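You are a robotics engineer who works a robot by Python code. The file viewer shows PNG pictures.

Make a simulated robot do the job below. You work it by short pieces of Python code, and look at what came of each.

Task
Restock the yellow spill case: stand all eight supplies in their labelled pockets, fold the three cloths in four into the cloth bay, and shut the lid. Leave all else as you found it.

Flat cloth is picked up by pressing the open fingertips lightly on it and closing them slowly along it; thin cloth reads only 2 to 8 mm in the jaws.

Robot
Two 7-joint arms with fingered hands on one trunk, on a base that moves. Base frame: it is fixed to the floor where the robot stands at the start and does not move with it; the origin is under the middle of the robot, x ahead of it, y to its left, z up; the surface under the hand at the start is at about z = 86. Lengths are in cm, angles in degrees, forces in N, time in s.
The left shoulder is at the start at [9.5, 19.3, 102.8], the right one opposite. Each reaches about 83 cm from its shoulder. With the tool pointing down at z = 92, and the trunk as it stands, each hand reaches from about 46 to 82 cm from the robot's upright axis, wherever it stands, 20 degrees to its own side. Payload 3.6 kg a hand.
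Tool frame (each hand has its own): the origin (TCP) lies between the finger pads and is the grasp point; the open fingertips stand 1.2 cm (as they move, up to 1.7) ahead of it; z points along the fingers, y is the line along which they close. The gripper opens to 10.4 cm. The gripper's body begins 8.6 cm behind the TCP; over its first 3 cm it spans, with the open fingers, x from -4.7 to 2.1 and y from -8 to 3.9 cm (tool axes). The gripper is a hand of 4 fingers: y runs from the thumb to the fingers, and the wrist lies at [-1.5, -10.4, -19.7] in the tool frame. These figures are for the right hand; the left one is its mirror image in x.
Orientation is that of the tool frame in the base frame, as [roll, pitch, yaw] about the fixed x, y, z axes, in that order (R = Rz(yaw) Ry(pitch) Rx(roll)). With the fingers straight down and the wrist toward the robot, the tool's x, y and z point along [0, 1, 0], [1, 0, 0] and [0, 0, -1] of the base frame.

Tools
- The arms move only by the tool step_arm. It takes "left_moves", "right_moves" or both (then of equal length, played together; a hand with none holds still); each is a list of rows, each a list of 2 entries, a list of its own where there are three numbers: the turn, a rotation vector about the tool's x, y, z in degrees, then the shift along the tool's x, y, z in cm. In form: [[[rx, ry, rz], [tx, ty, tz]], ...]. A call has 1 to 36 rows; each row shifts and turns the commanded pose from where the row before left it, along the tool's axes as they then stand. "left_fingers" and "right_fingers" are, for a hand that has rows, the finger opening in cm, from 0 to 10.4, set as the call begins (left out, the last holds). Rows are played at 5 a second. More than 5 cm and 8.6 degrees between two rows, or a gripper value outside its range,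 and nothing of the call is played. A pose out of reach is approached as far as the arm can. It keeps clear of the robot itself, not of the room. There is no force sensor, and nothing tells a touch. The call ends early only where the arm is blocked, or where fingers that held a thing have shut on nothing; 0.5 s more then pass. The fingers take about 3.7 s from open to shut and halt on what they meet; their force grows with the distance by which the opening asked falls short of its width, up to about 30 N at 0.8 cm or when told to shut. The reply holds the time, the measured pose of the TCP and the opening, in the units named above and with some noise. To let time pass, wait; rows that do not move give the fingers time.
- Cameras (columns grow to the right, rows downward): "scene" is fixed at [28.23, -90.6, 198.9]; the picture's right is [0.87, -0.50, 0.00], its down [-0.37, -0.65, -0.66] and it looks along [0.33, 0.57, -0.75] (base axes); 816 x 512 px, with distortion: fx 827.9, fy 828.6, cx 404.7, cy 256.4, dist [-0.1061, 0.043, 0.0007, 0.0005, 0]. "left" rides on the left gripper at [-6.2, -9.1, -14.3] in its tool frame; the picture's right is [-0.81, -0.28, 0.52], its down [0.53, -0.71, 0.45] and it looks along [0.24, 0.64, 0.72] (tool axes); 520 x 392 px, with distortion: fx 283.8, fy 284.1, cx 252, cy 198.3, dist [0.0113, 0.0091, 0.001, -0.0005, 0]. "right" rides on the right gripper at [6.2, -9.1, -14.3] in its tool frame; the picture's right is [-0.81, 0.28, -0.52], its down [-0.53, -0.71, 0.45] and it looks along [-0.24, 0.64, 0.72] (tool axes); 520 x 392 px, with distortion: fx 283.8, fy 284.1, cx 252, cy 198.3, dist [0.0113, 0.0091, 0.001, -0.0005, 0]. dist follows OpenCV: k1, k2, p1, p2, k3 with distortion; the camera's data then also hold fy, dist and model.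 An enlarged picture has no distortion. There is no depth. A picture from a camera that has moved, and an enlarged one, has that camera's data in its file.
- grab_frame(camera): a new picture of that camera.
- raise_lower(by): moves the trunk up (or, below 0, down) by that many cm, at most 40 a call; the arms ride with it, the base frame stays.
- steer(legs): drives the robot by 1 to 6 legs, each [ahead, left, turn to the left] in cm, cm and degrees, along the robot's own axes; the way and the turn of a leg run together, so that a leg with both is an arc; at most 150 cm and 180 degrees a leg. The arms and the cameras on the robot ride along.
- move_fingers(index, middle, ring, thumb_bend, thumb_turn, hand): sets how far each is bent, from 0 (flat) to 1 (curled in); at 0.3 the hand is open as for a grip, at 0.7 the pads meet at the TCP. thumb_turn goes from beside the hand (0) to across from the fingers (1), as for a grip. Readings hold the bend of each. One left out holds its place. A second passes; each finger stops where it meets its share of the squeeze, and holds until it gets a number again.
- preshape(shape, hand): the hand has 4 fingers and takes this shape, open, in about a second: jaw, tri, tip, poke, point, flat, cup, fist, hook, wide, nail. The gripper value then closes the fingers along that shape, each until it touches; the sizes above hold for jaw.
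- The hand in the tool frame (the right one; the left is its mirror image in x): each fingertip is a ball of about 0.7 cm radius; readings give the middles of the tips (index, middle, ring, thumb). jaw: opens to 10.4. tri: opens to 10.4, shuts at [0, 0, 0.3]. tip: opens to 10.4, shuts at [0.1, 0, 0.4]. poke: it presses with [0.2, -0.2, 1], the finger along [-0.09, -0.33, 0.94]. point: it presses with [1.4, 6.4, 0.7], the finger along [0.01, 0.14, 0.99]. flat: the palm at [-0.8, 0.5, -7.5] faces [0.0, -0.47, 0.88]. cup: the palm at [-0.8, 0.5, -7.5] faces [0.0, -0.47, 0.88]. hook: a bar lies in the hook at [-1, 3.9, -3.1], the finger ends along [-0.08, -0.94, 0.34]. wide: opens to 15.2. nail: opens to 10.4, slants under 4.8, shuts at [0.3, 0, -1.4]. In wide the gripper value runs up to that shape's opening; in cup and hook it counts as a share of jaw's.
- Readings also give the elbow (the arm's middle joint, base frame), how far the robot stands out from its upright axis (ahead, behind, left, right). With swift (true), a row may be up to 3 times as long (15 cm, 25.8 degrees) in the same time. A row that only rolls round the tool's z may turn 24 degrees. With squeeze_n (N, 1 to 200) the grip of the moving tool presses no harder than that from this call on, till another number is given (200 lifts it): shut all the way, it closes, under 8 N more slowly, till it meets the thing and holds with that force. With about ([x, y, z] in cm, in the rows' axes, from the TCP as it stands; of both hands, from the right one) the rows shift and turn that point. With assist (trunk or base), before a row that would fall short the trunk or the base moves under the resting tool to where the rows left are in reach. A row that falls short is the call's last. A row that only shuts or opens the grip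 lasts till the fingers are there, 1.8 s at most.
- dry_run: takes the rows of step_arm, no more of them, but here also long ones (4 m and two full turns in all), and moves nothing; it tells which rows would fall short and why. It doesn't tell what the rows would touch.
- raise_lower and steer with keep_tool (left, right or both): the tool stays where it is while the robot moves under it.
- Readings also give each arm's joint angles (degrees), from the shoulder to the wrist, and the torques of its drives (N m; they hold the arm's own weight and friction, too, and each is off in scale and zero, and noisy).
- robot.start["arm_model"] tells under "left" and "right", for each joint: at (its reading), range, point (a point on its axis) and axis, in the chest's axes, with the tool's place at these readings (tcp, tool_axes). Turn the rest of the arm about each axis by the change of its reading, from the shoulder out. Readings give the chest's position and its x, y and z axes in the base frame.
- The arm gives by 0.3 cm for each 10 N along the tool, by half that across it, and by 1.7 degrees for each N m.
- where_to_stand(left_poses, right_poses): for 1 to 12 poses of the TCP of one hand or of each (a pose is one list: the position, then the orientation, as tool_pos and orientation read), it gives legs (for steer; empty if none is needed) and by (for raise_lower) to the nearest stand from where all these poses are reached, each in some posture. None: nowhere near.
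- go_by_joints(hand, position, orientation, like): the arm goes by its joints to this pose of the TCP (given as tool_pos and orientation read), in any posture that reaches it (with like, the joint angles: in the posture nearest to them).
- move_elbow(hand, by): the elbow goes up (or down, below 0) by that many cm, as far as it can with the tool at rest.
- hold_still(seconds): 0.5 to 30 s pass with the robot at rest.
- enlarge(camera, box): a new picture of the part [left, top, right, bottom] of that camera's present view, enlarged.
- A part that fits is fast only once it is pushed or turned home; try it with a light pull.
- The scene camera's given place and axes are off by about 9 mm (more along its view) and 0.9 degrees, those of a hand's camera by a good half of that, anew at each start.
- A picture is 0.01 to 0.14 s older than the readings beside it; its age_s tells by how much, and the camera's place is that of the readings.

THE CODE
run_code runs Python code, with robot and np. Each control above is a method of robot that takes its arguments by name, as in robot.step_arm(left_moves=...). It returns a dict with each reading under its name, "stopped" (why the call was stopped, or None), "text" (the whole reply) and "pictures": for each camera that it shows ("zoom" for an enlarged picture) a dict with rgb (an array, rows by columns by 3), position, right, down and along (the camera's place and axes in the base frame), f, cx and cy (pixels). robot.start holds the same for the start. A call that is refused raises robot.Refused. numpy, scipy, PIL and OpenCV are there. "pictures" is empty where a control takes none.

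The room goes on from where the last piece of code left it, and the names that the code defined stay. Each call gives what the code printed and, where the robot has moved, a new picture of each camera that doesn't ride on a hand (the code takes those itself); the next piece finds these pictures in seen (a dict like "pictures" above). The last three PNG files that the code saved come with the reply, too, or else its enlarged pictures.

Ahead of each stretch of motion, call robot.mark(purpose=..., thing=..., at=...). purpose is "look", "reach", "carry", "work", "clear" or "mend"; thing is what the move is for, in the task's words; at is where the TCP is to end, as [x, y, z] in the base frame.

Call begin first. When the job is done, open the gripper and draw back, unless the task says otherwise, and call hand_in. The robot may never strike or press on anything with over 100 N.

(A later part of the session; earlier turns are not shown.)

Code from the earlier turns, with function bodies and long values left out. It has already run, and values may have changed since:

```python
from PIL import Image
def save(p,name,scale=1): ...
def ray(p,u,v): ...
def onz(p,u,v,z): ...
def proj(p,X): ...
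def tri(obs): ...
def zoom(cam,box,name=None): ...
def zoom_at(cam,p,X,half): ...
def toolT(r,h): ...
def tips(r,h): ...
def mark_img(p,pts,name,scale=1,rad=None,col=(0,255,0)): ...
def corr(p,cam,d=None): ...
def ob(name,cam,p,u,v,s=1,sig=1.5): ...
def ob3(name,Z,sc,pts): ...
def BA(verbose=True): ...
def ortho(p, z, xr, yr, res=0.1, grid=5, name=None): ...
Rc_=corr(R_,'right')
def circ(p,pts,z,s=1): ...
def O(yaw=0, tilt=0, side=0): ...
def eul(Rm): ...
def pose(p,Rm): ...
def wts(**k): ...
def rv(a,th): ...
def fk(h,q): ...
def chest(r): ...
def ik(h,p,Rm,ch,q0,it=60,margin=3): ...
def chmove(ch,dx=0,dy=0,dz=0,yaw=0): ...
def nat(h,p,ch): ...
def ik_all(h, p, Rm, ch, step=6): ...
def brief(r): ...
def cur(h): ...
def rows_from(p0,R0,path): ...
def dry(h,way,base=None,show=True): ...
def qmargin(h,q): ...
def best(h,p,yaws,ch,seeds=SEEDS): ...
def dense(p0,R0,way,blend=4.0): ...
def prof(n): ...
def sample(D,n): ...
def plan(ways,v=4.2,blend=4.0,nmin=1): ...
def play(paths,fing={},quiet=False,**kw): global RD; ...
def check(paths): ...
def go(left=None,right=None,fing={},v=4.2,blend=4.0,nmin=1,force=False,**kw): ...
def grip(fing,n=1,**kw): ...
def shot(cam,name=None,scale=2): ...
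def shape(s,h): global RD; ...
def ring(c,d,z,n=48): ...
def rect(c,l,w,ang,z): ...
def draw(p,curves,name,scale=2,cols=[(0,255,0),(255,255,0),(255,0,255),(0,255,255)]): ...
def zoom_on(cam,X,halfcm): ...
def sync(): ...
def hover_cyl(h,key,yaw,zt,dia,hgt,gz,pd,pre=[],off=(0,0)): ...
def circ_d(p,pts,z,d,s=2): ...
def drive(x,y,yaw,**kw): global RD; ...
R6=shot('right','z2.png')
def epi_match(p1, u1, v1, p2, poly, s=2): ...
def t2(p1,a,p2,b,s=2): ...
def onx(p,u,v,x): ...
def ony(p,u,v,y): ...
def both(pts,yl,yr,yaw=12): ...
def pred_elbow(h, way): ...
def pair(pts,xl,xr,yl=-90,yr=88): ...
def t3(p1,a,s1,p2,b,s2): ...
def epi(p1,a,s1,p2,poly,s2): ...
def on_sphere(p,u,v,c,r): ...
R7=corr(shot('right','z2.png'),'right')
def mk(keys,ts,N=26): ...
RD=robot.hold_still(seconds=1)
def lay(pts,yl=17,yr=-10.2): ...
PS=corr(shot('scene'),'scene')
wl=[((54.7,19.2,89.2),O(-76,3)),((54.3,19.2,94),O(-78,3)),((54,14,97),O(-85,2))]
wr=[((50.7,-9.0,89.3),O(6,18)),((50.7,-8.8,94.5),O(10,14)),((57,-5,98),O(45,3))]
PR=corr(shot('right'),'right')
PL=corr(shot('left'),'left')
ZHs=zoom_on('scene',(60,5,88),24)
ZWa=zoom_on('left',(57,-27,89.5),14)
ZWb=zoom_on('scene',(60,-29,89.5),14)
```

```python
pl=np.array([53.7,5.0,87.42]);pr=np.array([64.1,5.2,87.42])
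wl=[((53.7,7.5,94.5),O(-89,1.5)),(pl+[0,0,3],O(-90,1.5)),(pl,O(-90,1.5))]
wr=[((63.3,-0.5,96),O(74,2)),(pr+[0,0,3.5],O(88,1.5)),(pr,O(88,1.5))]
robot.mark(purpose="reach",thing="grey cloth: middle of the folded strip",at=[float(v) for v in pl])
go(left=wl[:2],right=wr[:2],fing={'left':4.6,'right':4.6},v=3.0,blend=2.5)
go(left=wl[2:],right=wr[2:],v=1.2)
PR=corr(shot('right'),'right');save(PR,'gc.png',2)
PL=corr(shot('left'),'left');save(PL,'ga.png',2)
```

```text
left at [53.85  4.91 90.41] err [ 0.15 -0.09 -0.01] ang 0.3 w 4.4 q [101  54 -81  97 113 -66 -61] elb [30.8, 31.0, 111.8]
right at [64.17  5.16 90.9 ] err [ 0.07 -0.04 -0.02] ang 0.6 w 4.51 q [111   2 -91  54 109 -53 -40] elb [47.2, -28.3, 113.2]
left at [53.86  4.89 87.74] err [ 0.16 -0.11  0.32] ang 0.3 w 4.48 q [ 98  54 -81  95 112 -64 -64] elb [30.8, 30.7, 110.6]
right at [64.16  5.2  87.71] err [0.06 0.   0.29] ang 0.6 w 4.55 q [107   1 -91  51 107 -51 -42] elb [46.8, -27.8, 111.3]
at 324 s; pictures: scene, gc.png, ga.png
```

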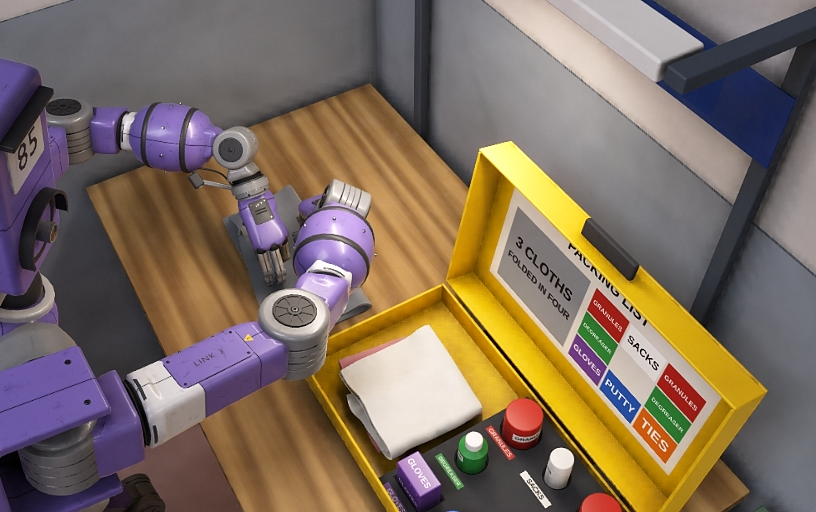

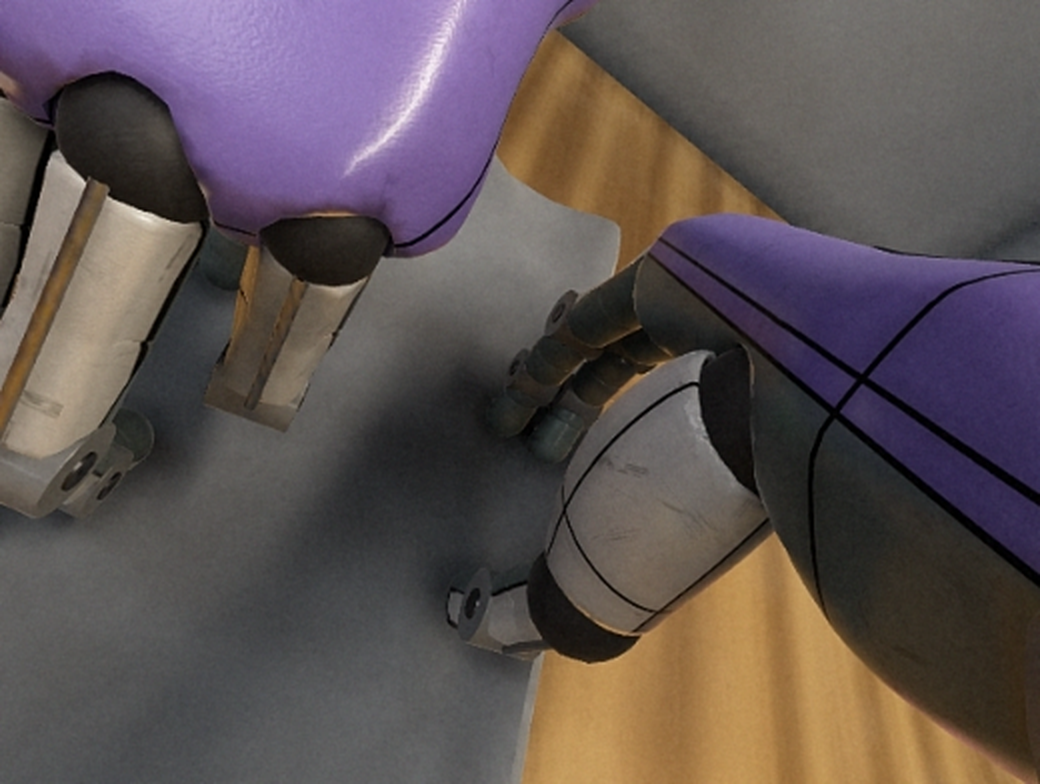

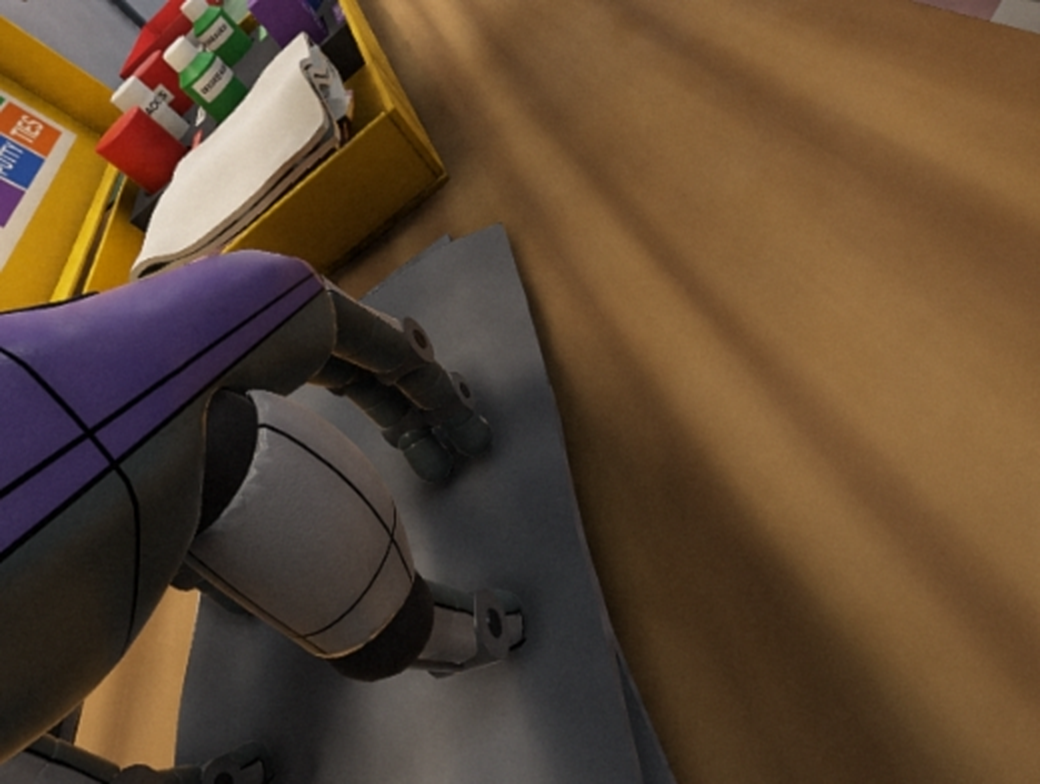

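```python
grip({'left':0,'right':0},squeeze_n=25)
print(RD['left_fingertips'],RD['right_fingertips'])
save(zoom_on('left',pl+[-1,0,0],7),'ga.png',2)
save(zoom_on('right',pr,8),'gc.png',2)
save(zoom_on('scene',(54,5,88),12),'gb.png',1.6)
```

```text
left at [53.8   4.82 87.84] err [ 0.1  -0.18  0.42] ang 0.5 w 0.04 q [ 98  54 -81  96 112 -63 -64] elb [30.7, 30.7, 110.6]
right at [64.07  5.29 87.79] err [-0.03  0.09  0.37] ang 0.6 w 0.0 q [107   1 -91  51 108 -51 -42] elb [46.8, -27.7, 111.3]
[[-0.8, 0.47, 0.35], [1.09, 0.54, 0.31], [2.49, -0.67, -6.05], [0.29, -1.34, 0.32]] [[0.94, 0.25, 0.36], [-1.07, 0.34, 0.22], [-2.49, -0.7, -6.17], [0.23, -1.52, 0.27]]
at 328 s; pictures: scene, ga.png, gc.png, gb.png
```

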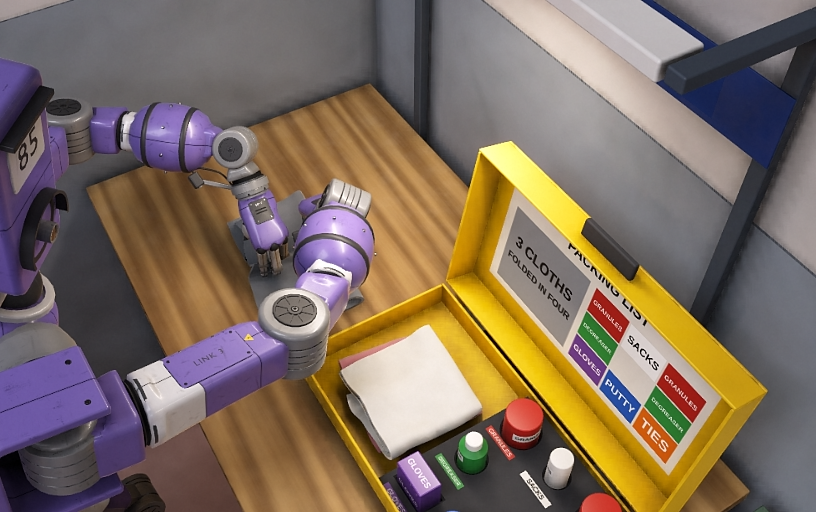

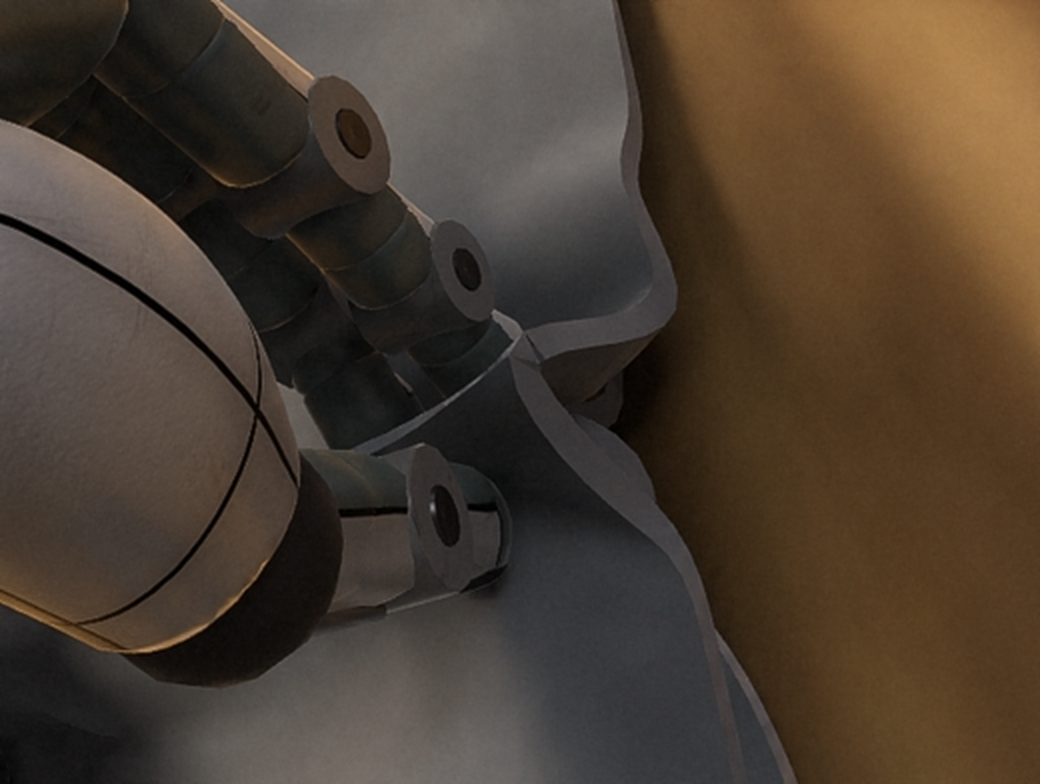

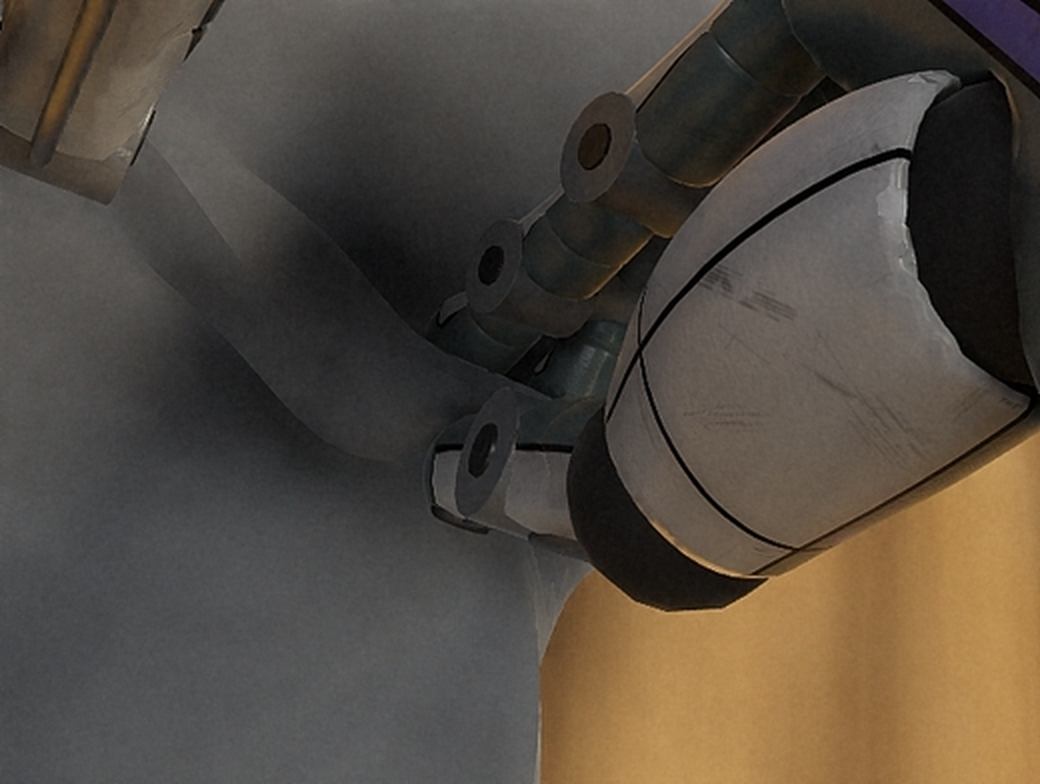

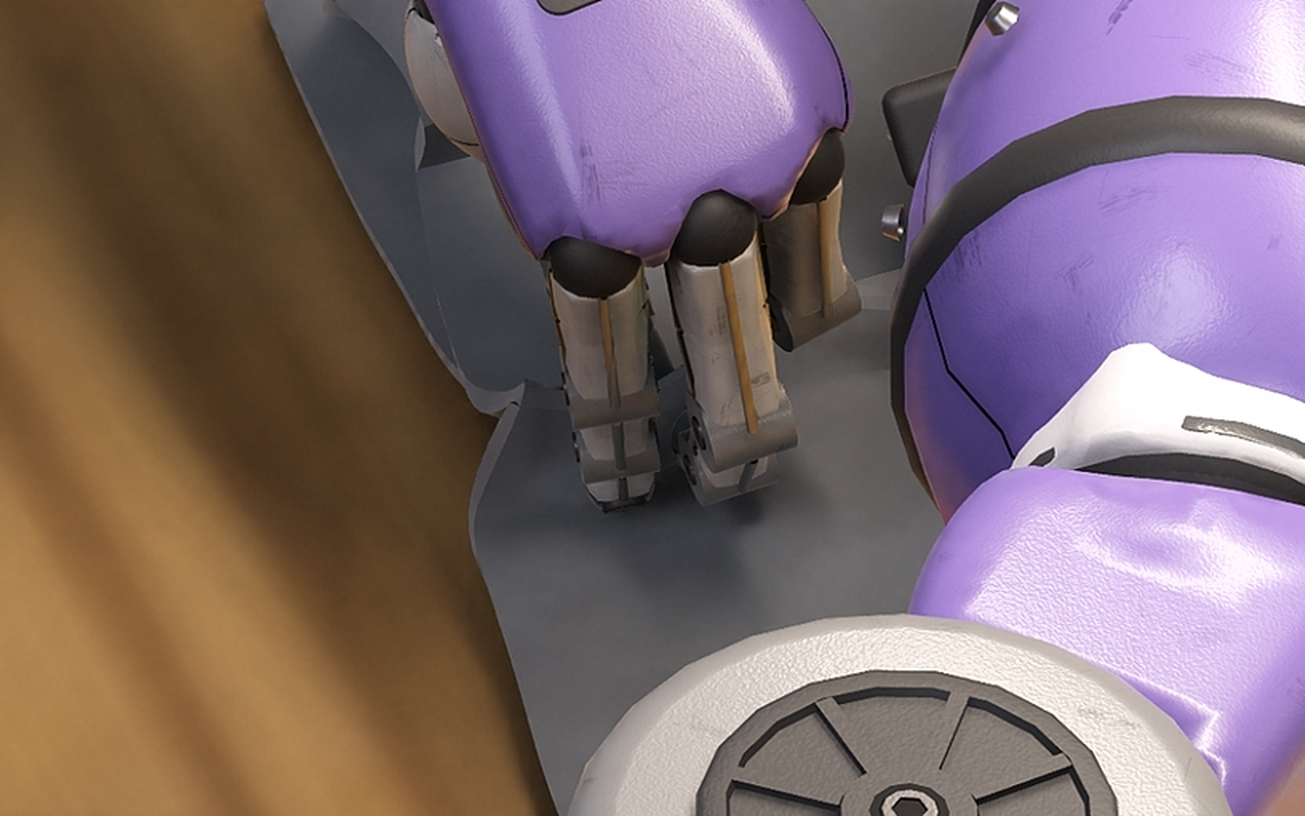

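```python
robot.mark(purpose="carry",thing="grey cloth: second fold, into the cloth bay",at=[59.1,-22.5,94.1])
wl=[((53.7,5,100),O(-90,0)),((54.5,3.5,109),O(-90,0)),((56.5,-4,112),O(-90,0))]
wr=[((64.1,5.2,100),O(88,0)),((64.9,3.7,109),O(88,0)),((66.9,-3.8,112),O(88,0))]
go(left=wl,right=wr,v=3.2,blend=3)
print(RD['left_fingertips'],RD['right_fingertips'])
PR=corr(shot('right'),'right');save(PR,'gc.png',2)
PL=corr(shot('left'),'left');save(PL,'ga.png',2)
ZHs=zoom_on('scene',(60,-4,103),18);save(ZHs,'gb.png',1.6)
```

```text
left at [ 56.64  -3.95 112.09] err [0.14 0.05 0.09] ang 0.6 w 0.0 q [124  37 -74  88 119 -82 -40] elb [37.8, 24.4, 121.5]
right at [ 66.98  -3.95 111.95] err [ 0.08 -0.15 -0.05] ang 0.5 w 0.0 q [128  10 -81  51 115 -77 -40] elb [47.0, -32.8, 124.0]
[[-1.04, 0.44, 0.51], [0.86, 0.64, 0.38], [2.47, -0.36, -6.63], [0.24, -1.27, 0.36]] [[1.14, 0.27, 0.33], [-0.76, 0.31, 0.33], [-2.52, -0.39, -6.59], [0.31, -1.56, 0.38]]
at 332 s; pictures: scene, gc.png, ga.png, gb.png
```

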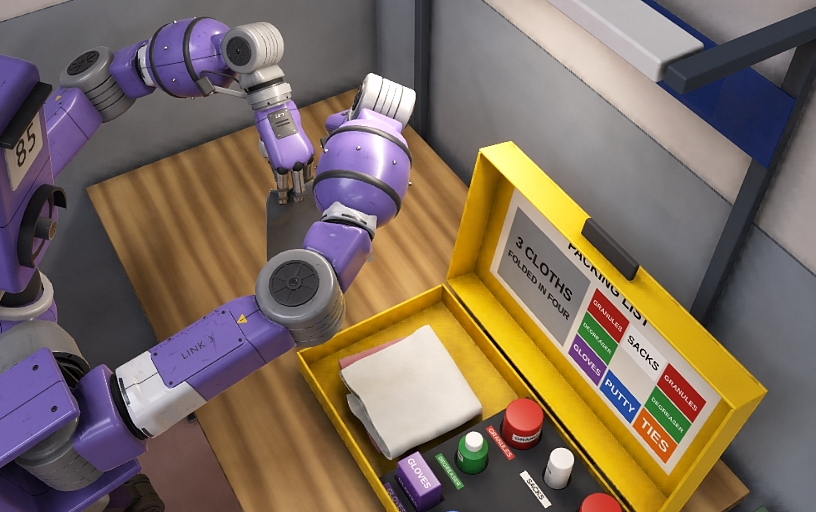

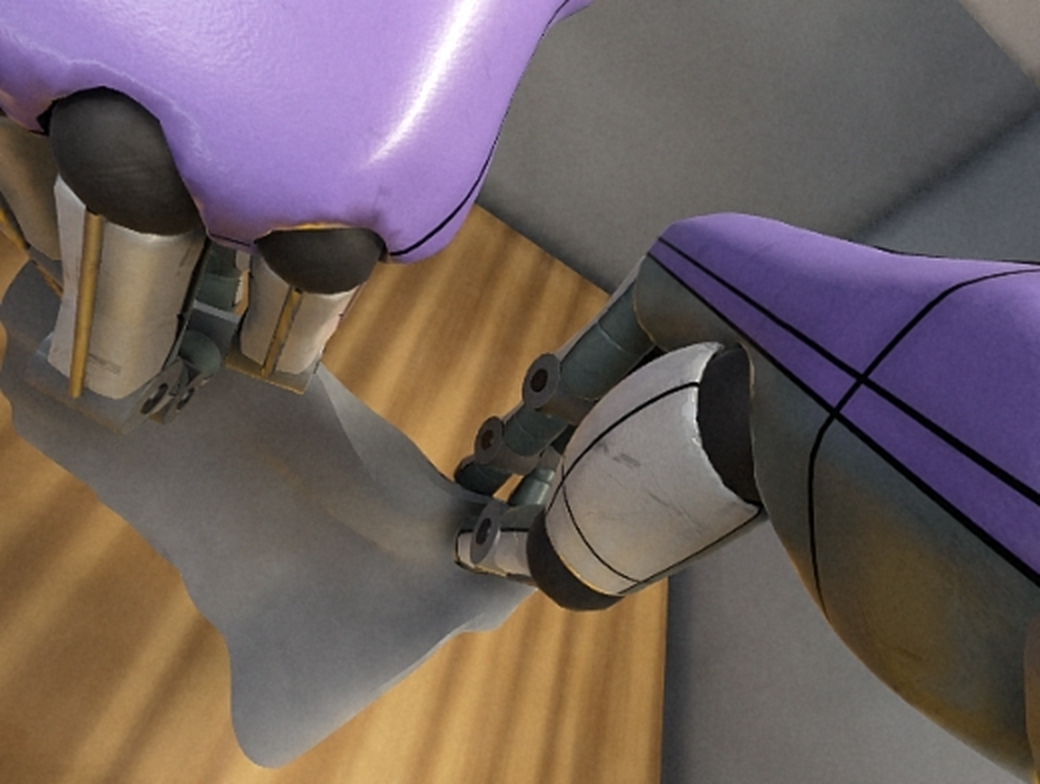

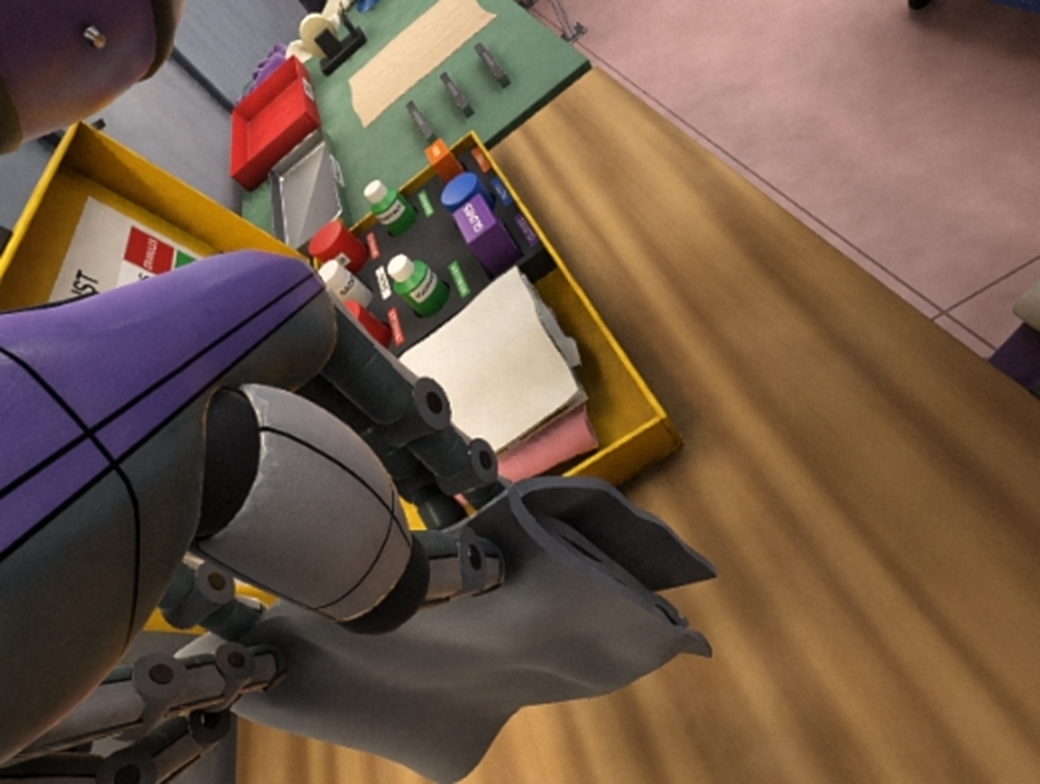

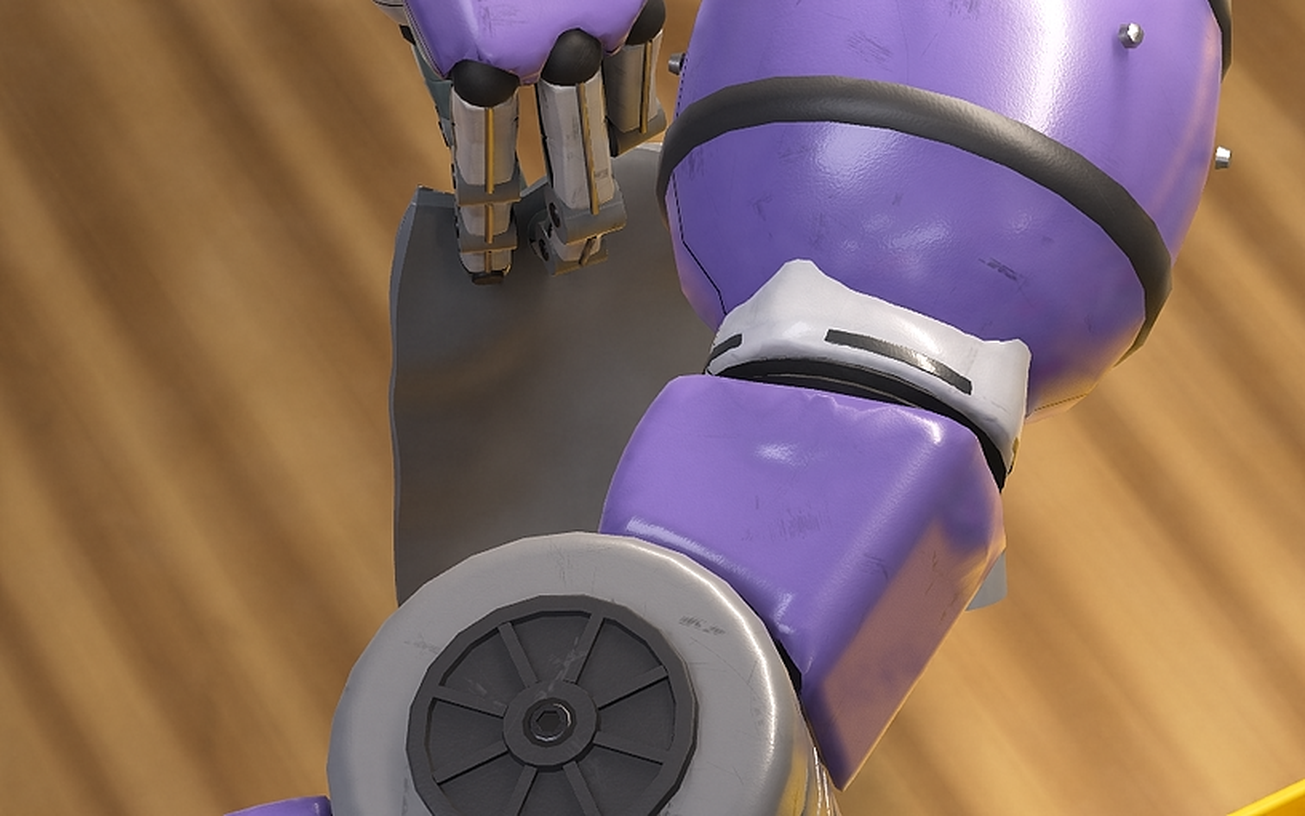

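```python
print('R far',t3(PR,(272,766),2,ZHs,(1003,598),1.6), cur('right')[0])
print('L far',onz(PL,455/2,782/2,97),'L near',onz(PL,711/2,655/2,97),'R near',onz(PL,717/2,575/2,98), onx(PL,717/2,575/2,52.3))
save(zoom('left',[230,220,400,348]),'ga.png',2)
W=pair([(-20,112.5,0),(-35.5,111,0),(-37.3,107.2,0),(-34.2,103.2,0),(-28.3,98.3,5),(-22.5,94.2,10)],59.0,69.4)
paths=plan(W,3.2,2.0);print(check(paths),len(paths['left']))
```

```text
R far (array([ 66.59, -11.23,  98.41]), 0.28) [ 66.98  -3.95 111.95]
L far [68.86 -0.72 97.  ] L near [54.24 -0.84 97.  ] R near [52.12 -3.47 98.  ] [52.3  -4.13 95.89]
True 20
at 333 s; pictures: scene, ga.png
```

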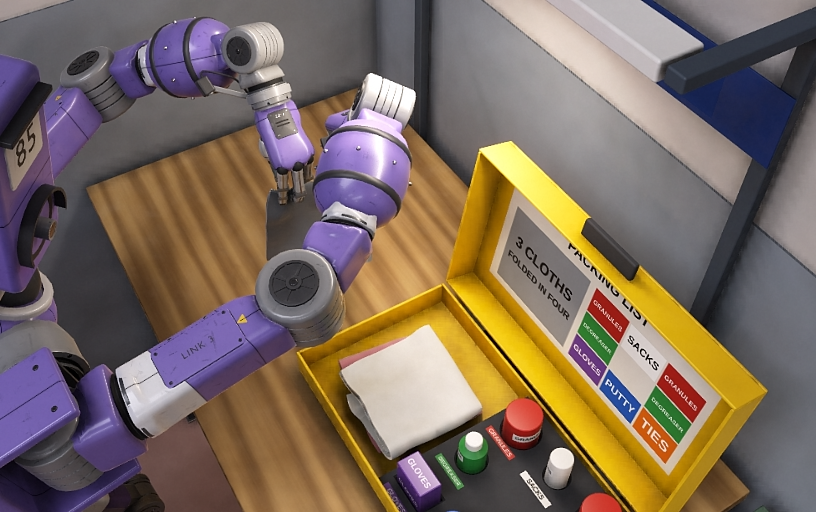

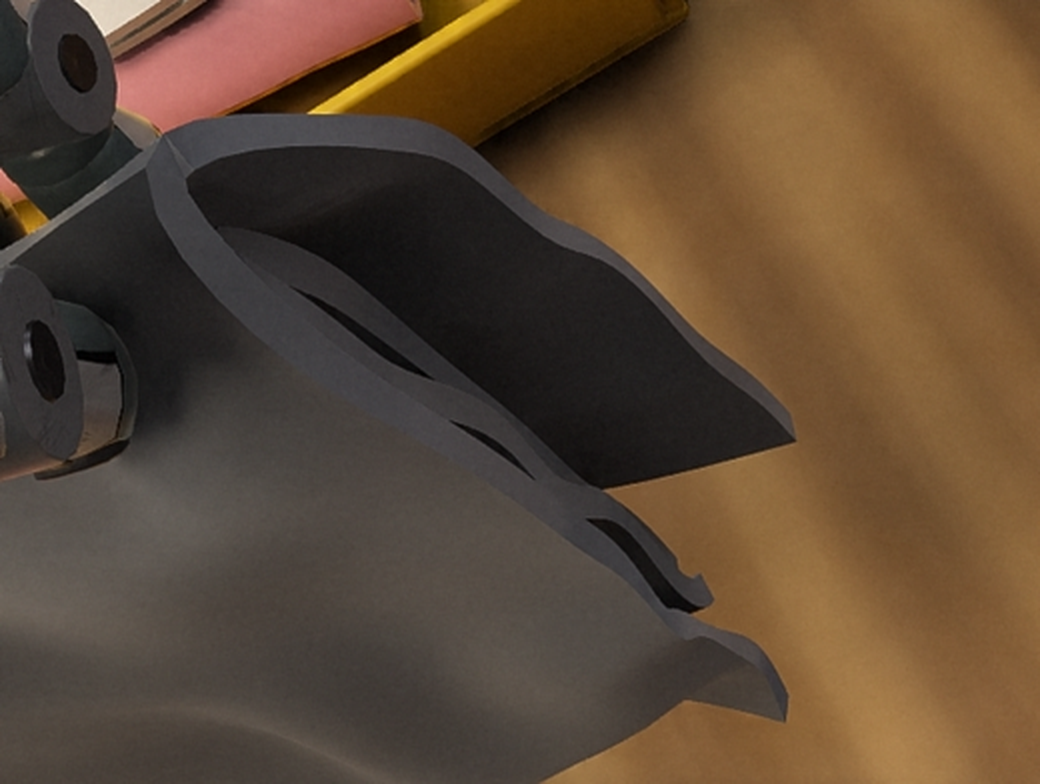

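```python
PR=corr(shot('right'),'right');PL=corr(shot('left'),'left')
draw(PR,[np.array([[x,-4,z] for x,z in [(52.5,112),(52.5,96.5),(69.5,96.5),(69.5,112)]])],'gc.png',2)
draw(PL,[np.array([[x,-4,z] for x,z in [(52.5,112),(52.5,96.5),(69.5,96.5),(69.5,112)]])],'ga.png',2)
ZHs=zoom_on('scene',(60,-4,103),18)
draw(ZHs,[np.array([[x,-4,z] for x,z in [(52.5,112),(52.5,96.5),(69.5,96.5),(69.5,112)]])],'gb.png',1.6)
print(PR['position'],PL['position'])
```

```text
[ 60.68 -12.43 125.79] [ 49.77   5.26 125.97]
at 333 s; pictures: gc.png, ga.png, gb.png
```

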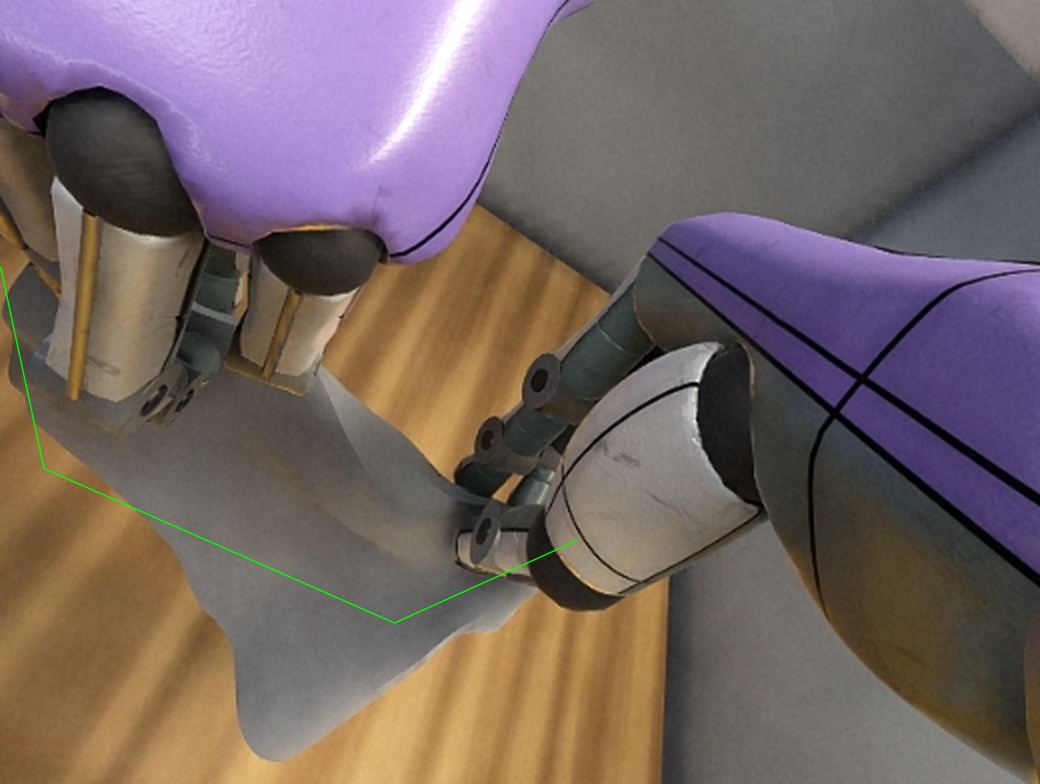

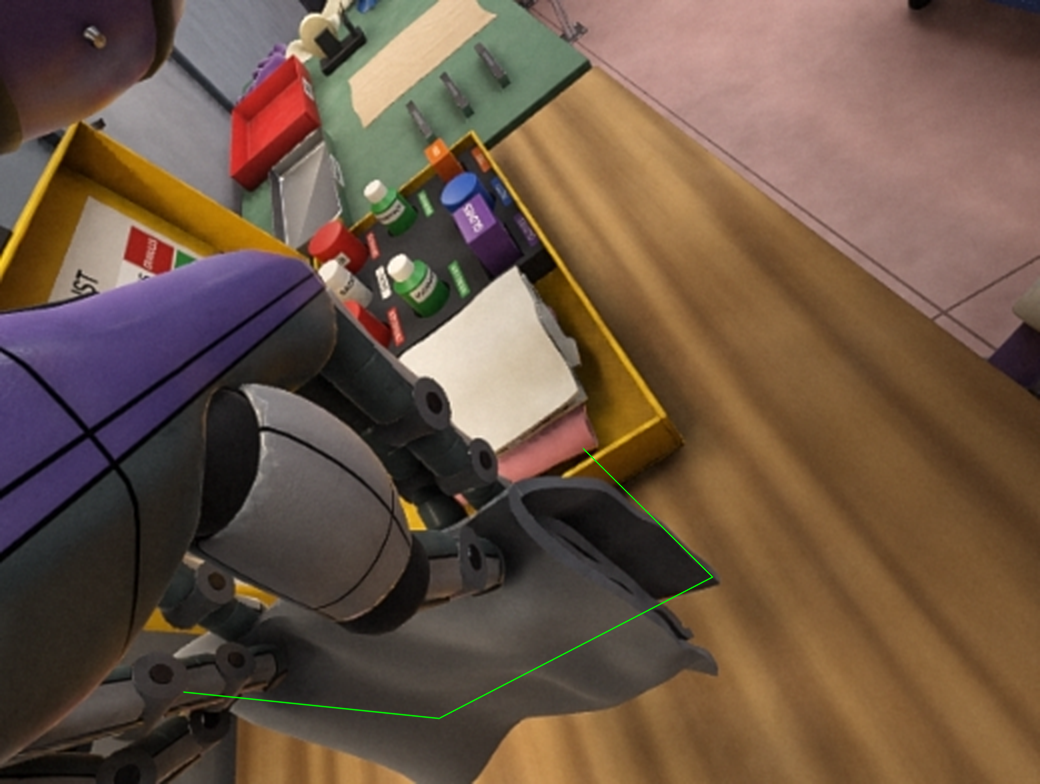

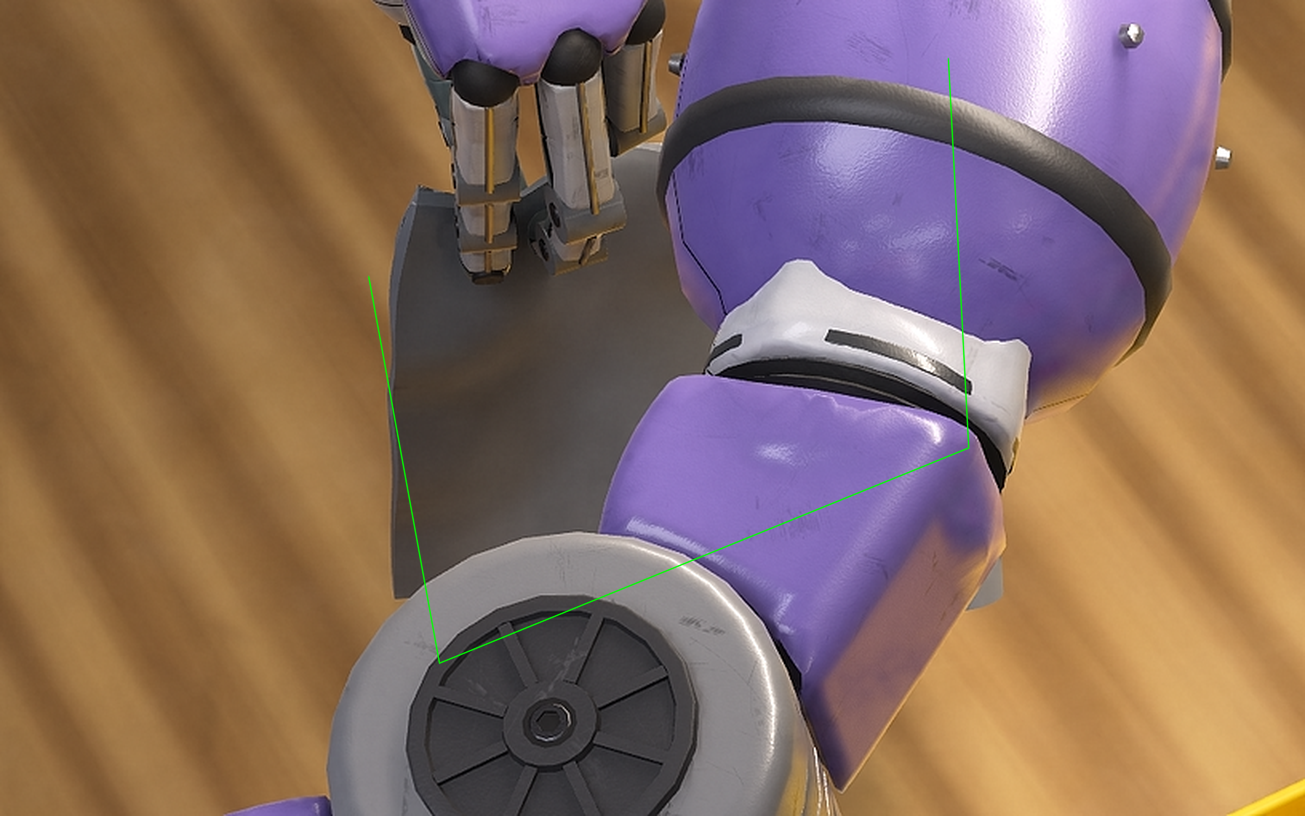

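```python
W=pair([(-20,112.5,0),(-36.5,111.5,2),(-40,107.6,6),(-35,104.2,9),(-29.3,99.3,13),(-22.2,94.3,17)],59.2,69.6)
robot.mark(purpose="carry",thing="grey cloth: second fold, into the cloth bay",at=[59.2,-22.2,94.3])
go(**W,v=2.8,blend=2.0)
print(RD['left_fingertips'],RD['right_fingertips'])
PR=corr(shot('right'),'right');save(PR,'gc.png',2)
PL=corr(shot('left'),'left');save(PL,'ga.png',2)
ZHs=zoom_on('scene',(63,-29,91),17);save(ZHs,'gb.png',1.6)
```

```text
left at [ 59.35 -22.24  94.44] err [ 0.15 -0.04  0.14] ang 0.3 w 0.0 q [104  19 -84  79 116 -48 -50] elb [42.0, 15.5, 110.9]
right at [ 69.52 -22.32  94.13] err [-0.08 -0.12 -0.17] ang 0.2 w 0.0 q [114  27 -87  60 103 -77 -52] elb [46.3, -41.8, 116.2]
[[-1.04, 0.44, 0.51], [0.95, 0.72, 0.62], [2.47, -0.36, -6.63], [0.19, -1.18, 0.33]] [[1.0, 0.1, 0.43], [-0.98, 0.06, 0.2], [-2.52, -0.39, -6.59], [0.2, -1.53, 0.39]]
at 339 s; pictures: scene, gc.png, ga.png, gb.png
```

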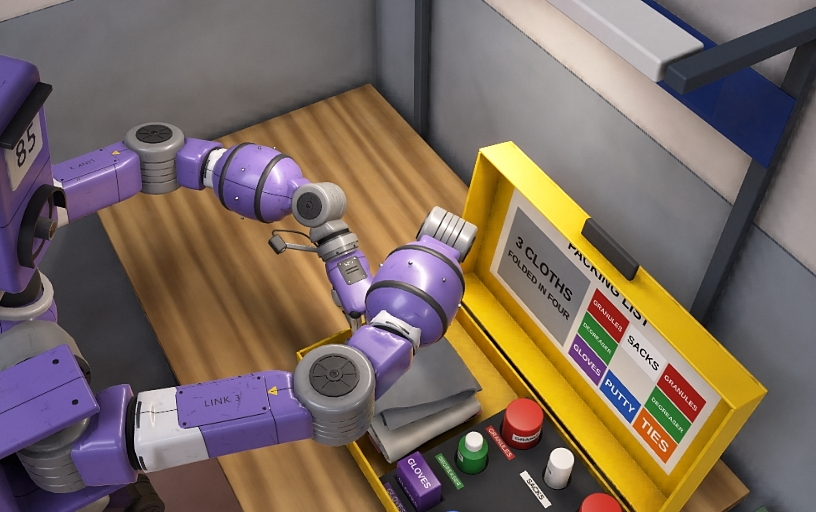

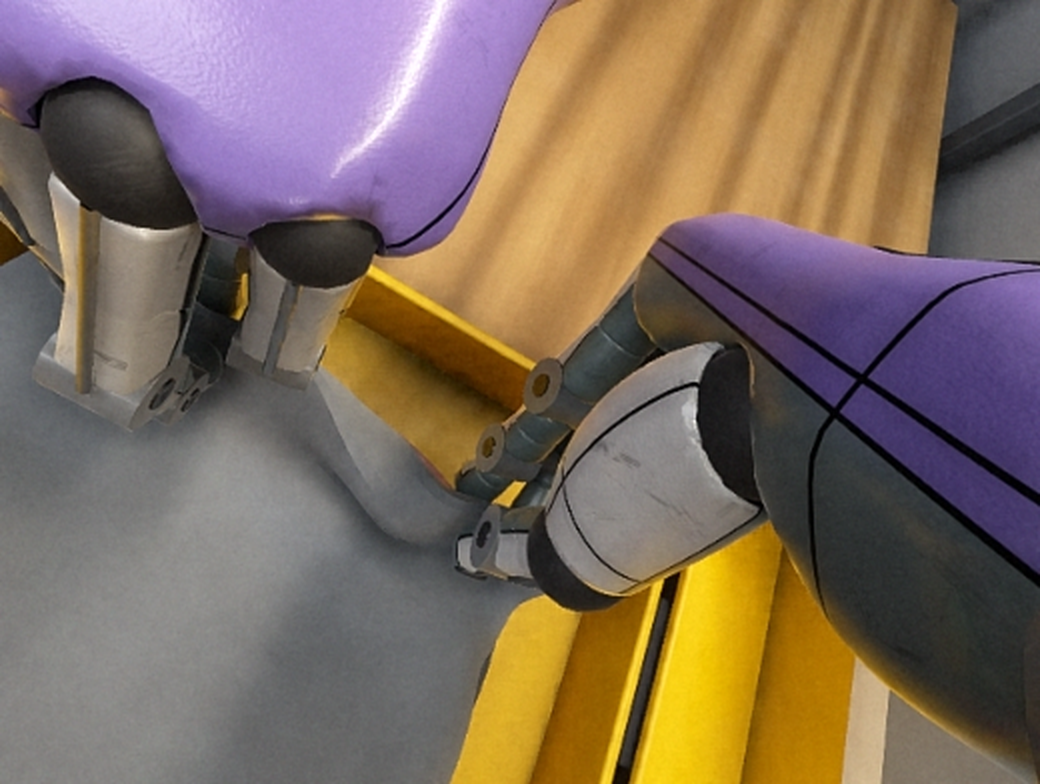

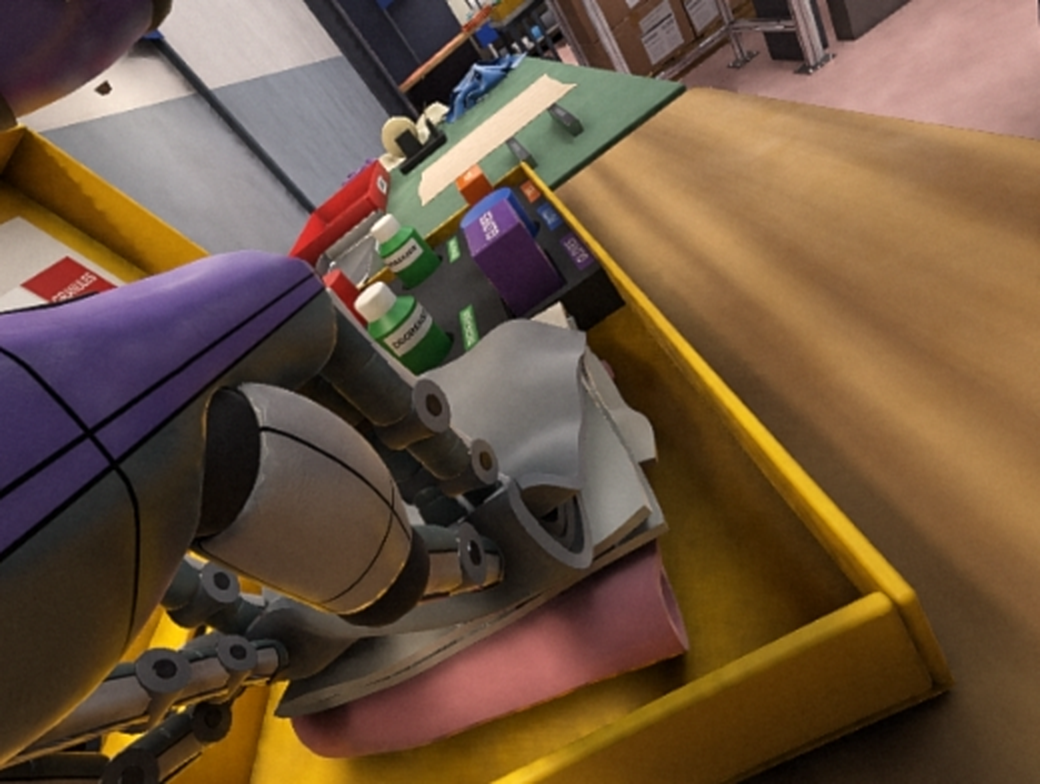

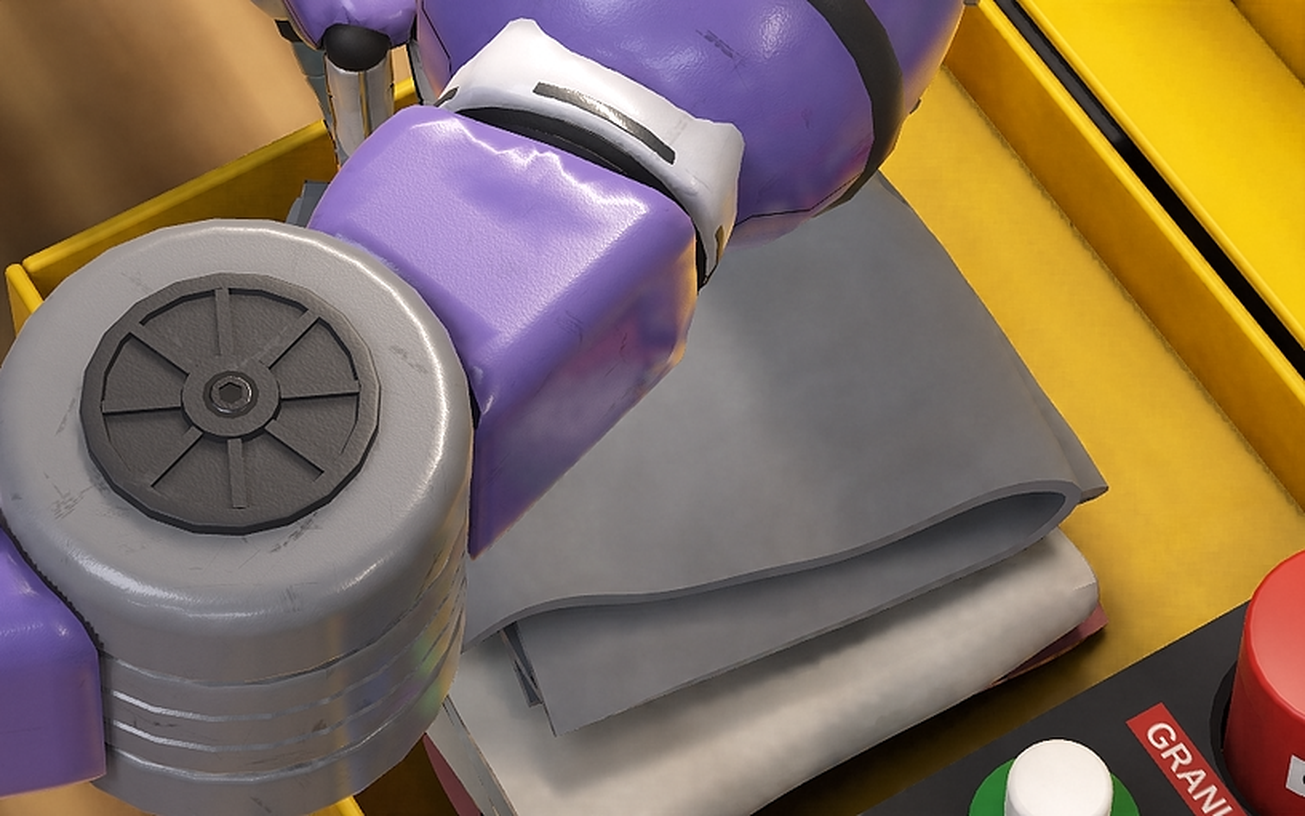

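```python
ZLd=zoom_on('scene',(85,-42,119),10);save(ZLd,'gb.png',1.6)
print(ZLd['position'])
for nm in ['ZHl','ZWl','L8','L9','L10','R10']:
    print(nm,globals()[nm]['position'],np.round(proj(globals()[nm],np.array([85,-42,119.]))))
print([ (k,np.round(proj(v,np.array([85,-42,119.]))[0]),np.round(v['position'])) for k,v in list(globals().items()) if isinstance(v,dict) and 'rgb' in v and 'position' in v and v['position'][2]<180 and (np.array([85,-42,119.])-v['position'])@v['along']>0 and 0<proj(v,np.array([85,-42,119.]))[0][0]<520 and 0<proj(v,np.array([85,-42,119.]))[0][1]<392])
```

```text
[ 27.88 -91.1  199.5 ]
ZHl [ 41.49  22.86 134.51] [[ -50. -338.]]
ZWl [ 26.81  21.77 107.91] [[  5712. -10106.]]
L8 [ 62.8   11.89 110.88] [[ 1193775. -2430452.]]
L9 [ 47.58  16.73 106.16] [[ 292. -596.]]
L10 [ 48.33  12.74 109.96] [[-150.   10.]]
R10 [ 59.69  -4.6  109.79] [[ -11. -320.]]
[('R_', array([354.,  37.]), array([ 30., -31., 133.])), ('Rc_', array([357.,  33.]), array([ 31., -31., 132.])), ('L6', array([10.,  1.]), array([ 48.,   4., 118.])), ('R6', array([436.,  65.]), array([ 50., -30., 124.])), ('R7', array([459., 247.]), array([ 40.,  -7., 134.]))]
at 339 s; pictures: gb.png
```

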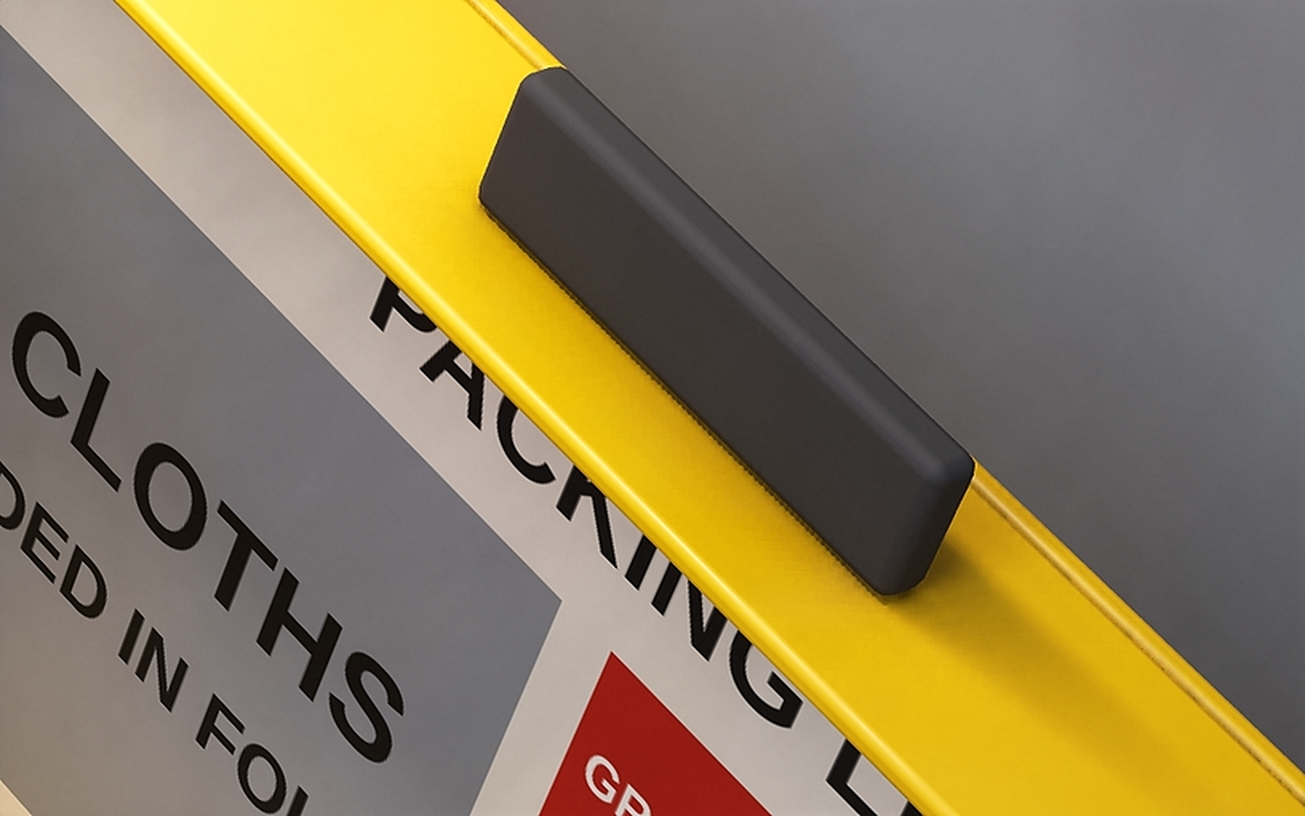

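```python
def crop(p,box,name,s):
    im=Image.fromarray(p['rgb']).crop(box);im.resize((im.width*s,im.height*s),Image.LANCZOS).save(name)
save(R7,'ga.png',2);save(R6,'gc.png',2);save(Rc_,'gb.png',2)
```

```text
at 339 s; pictures: ga.png, gc.png, gb.png
```

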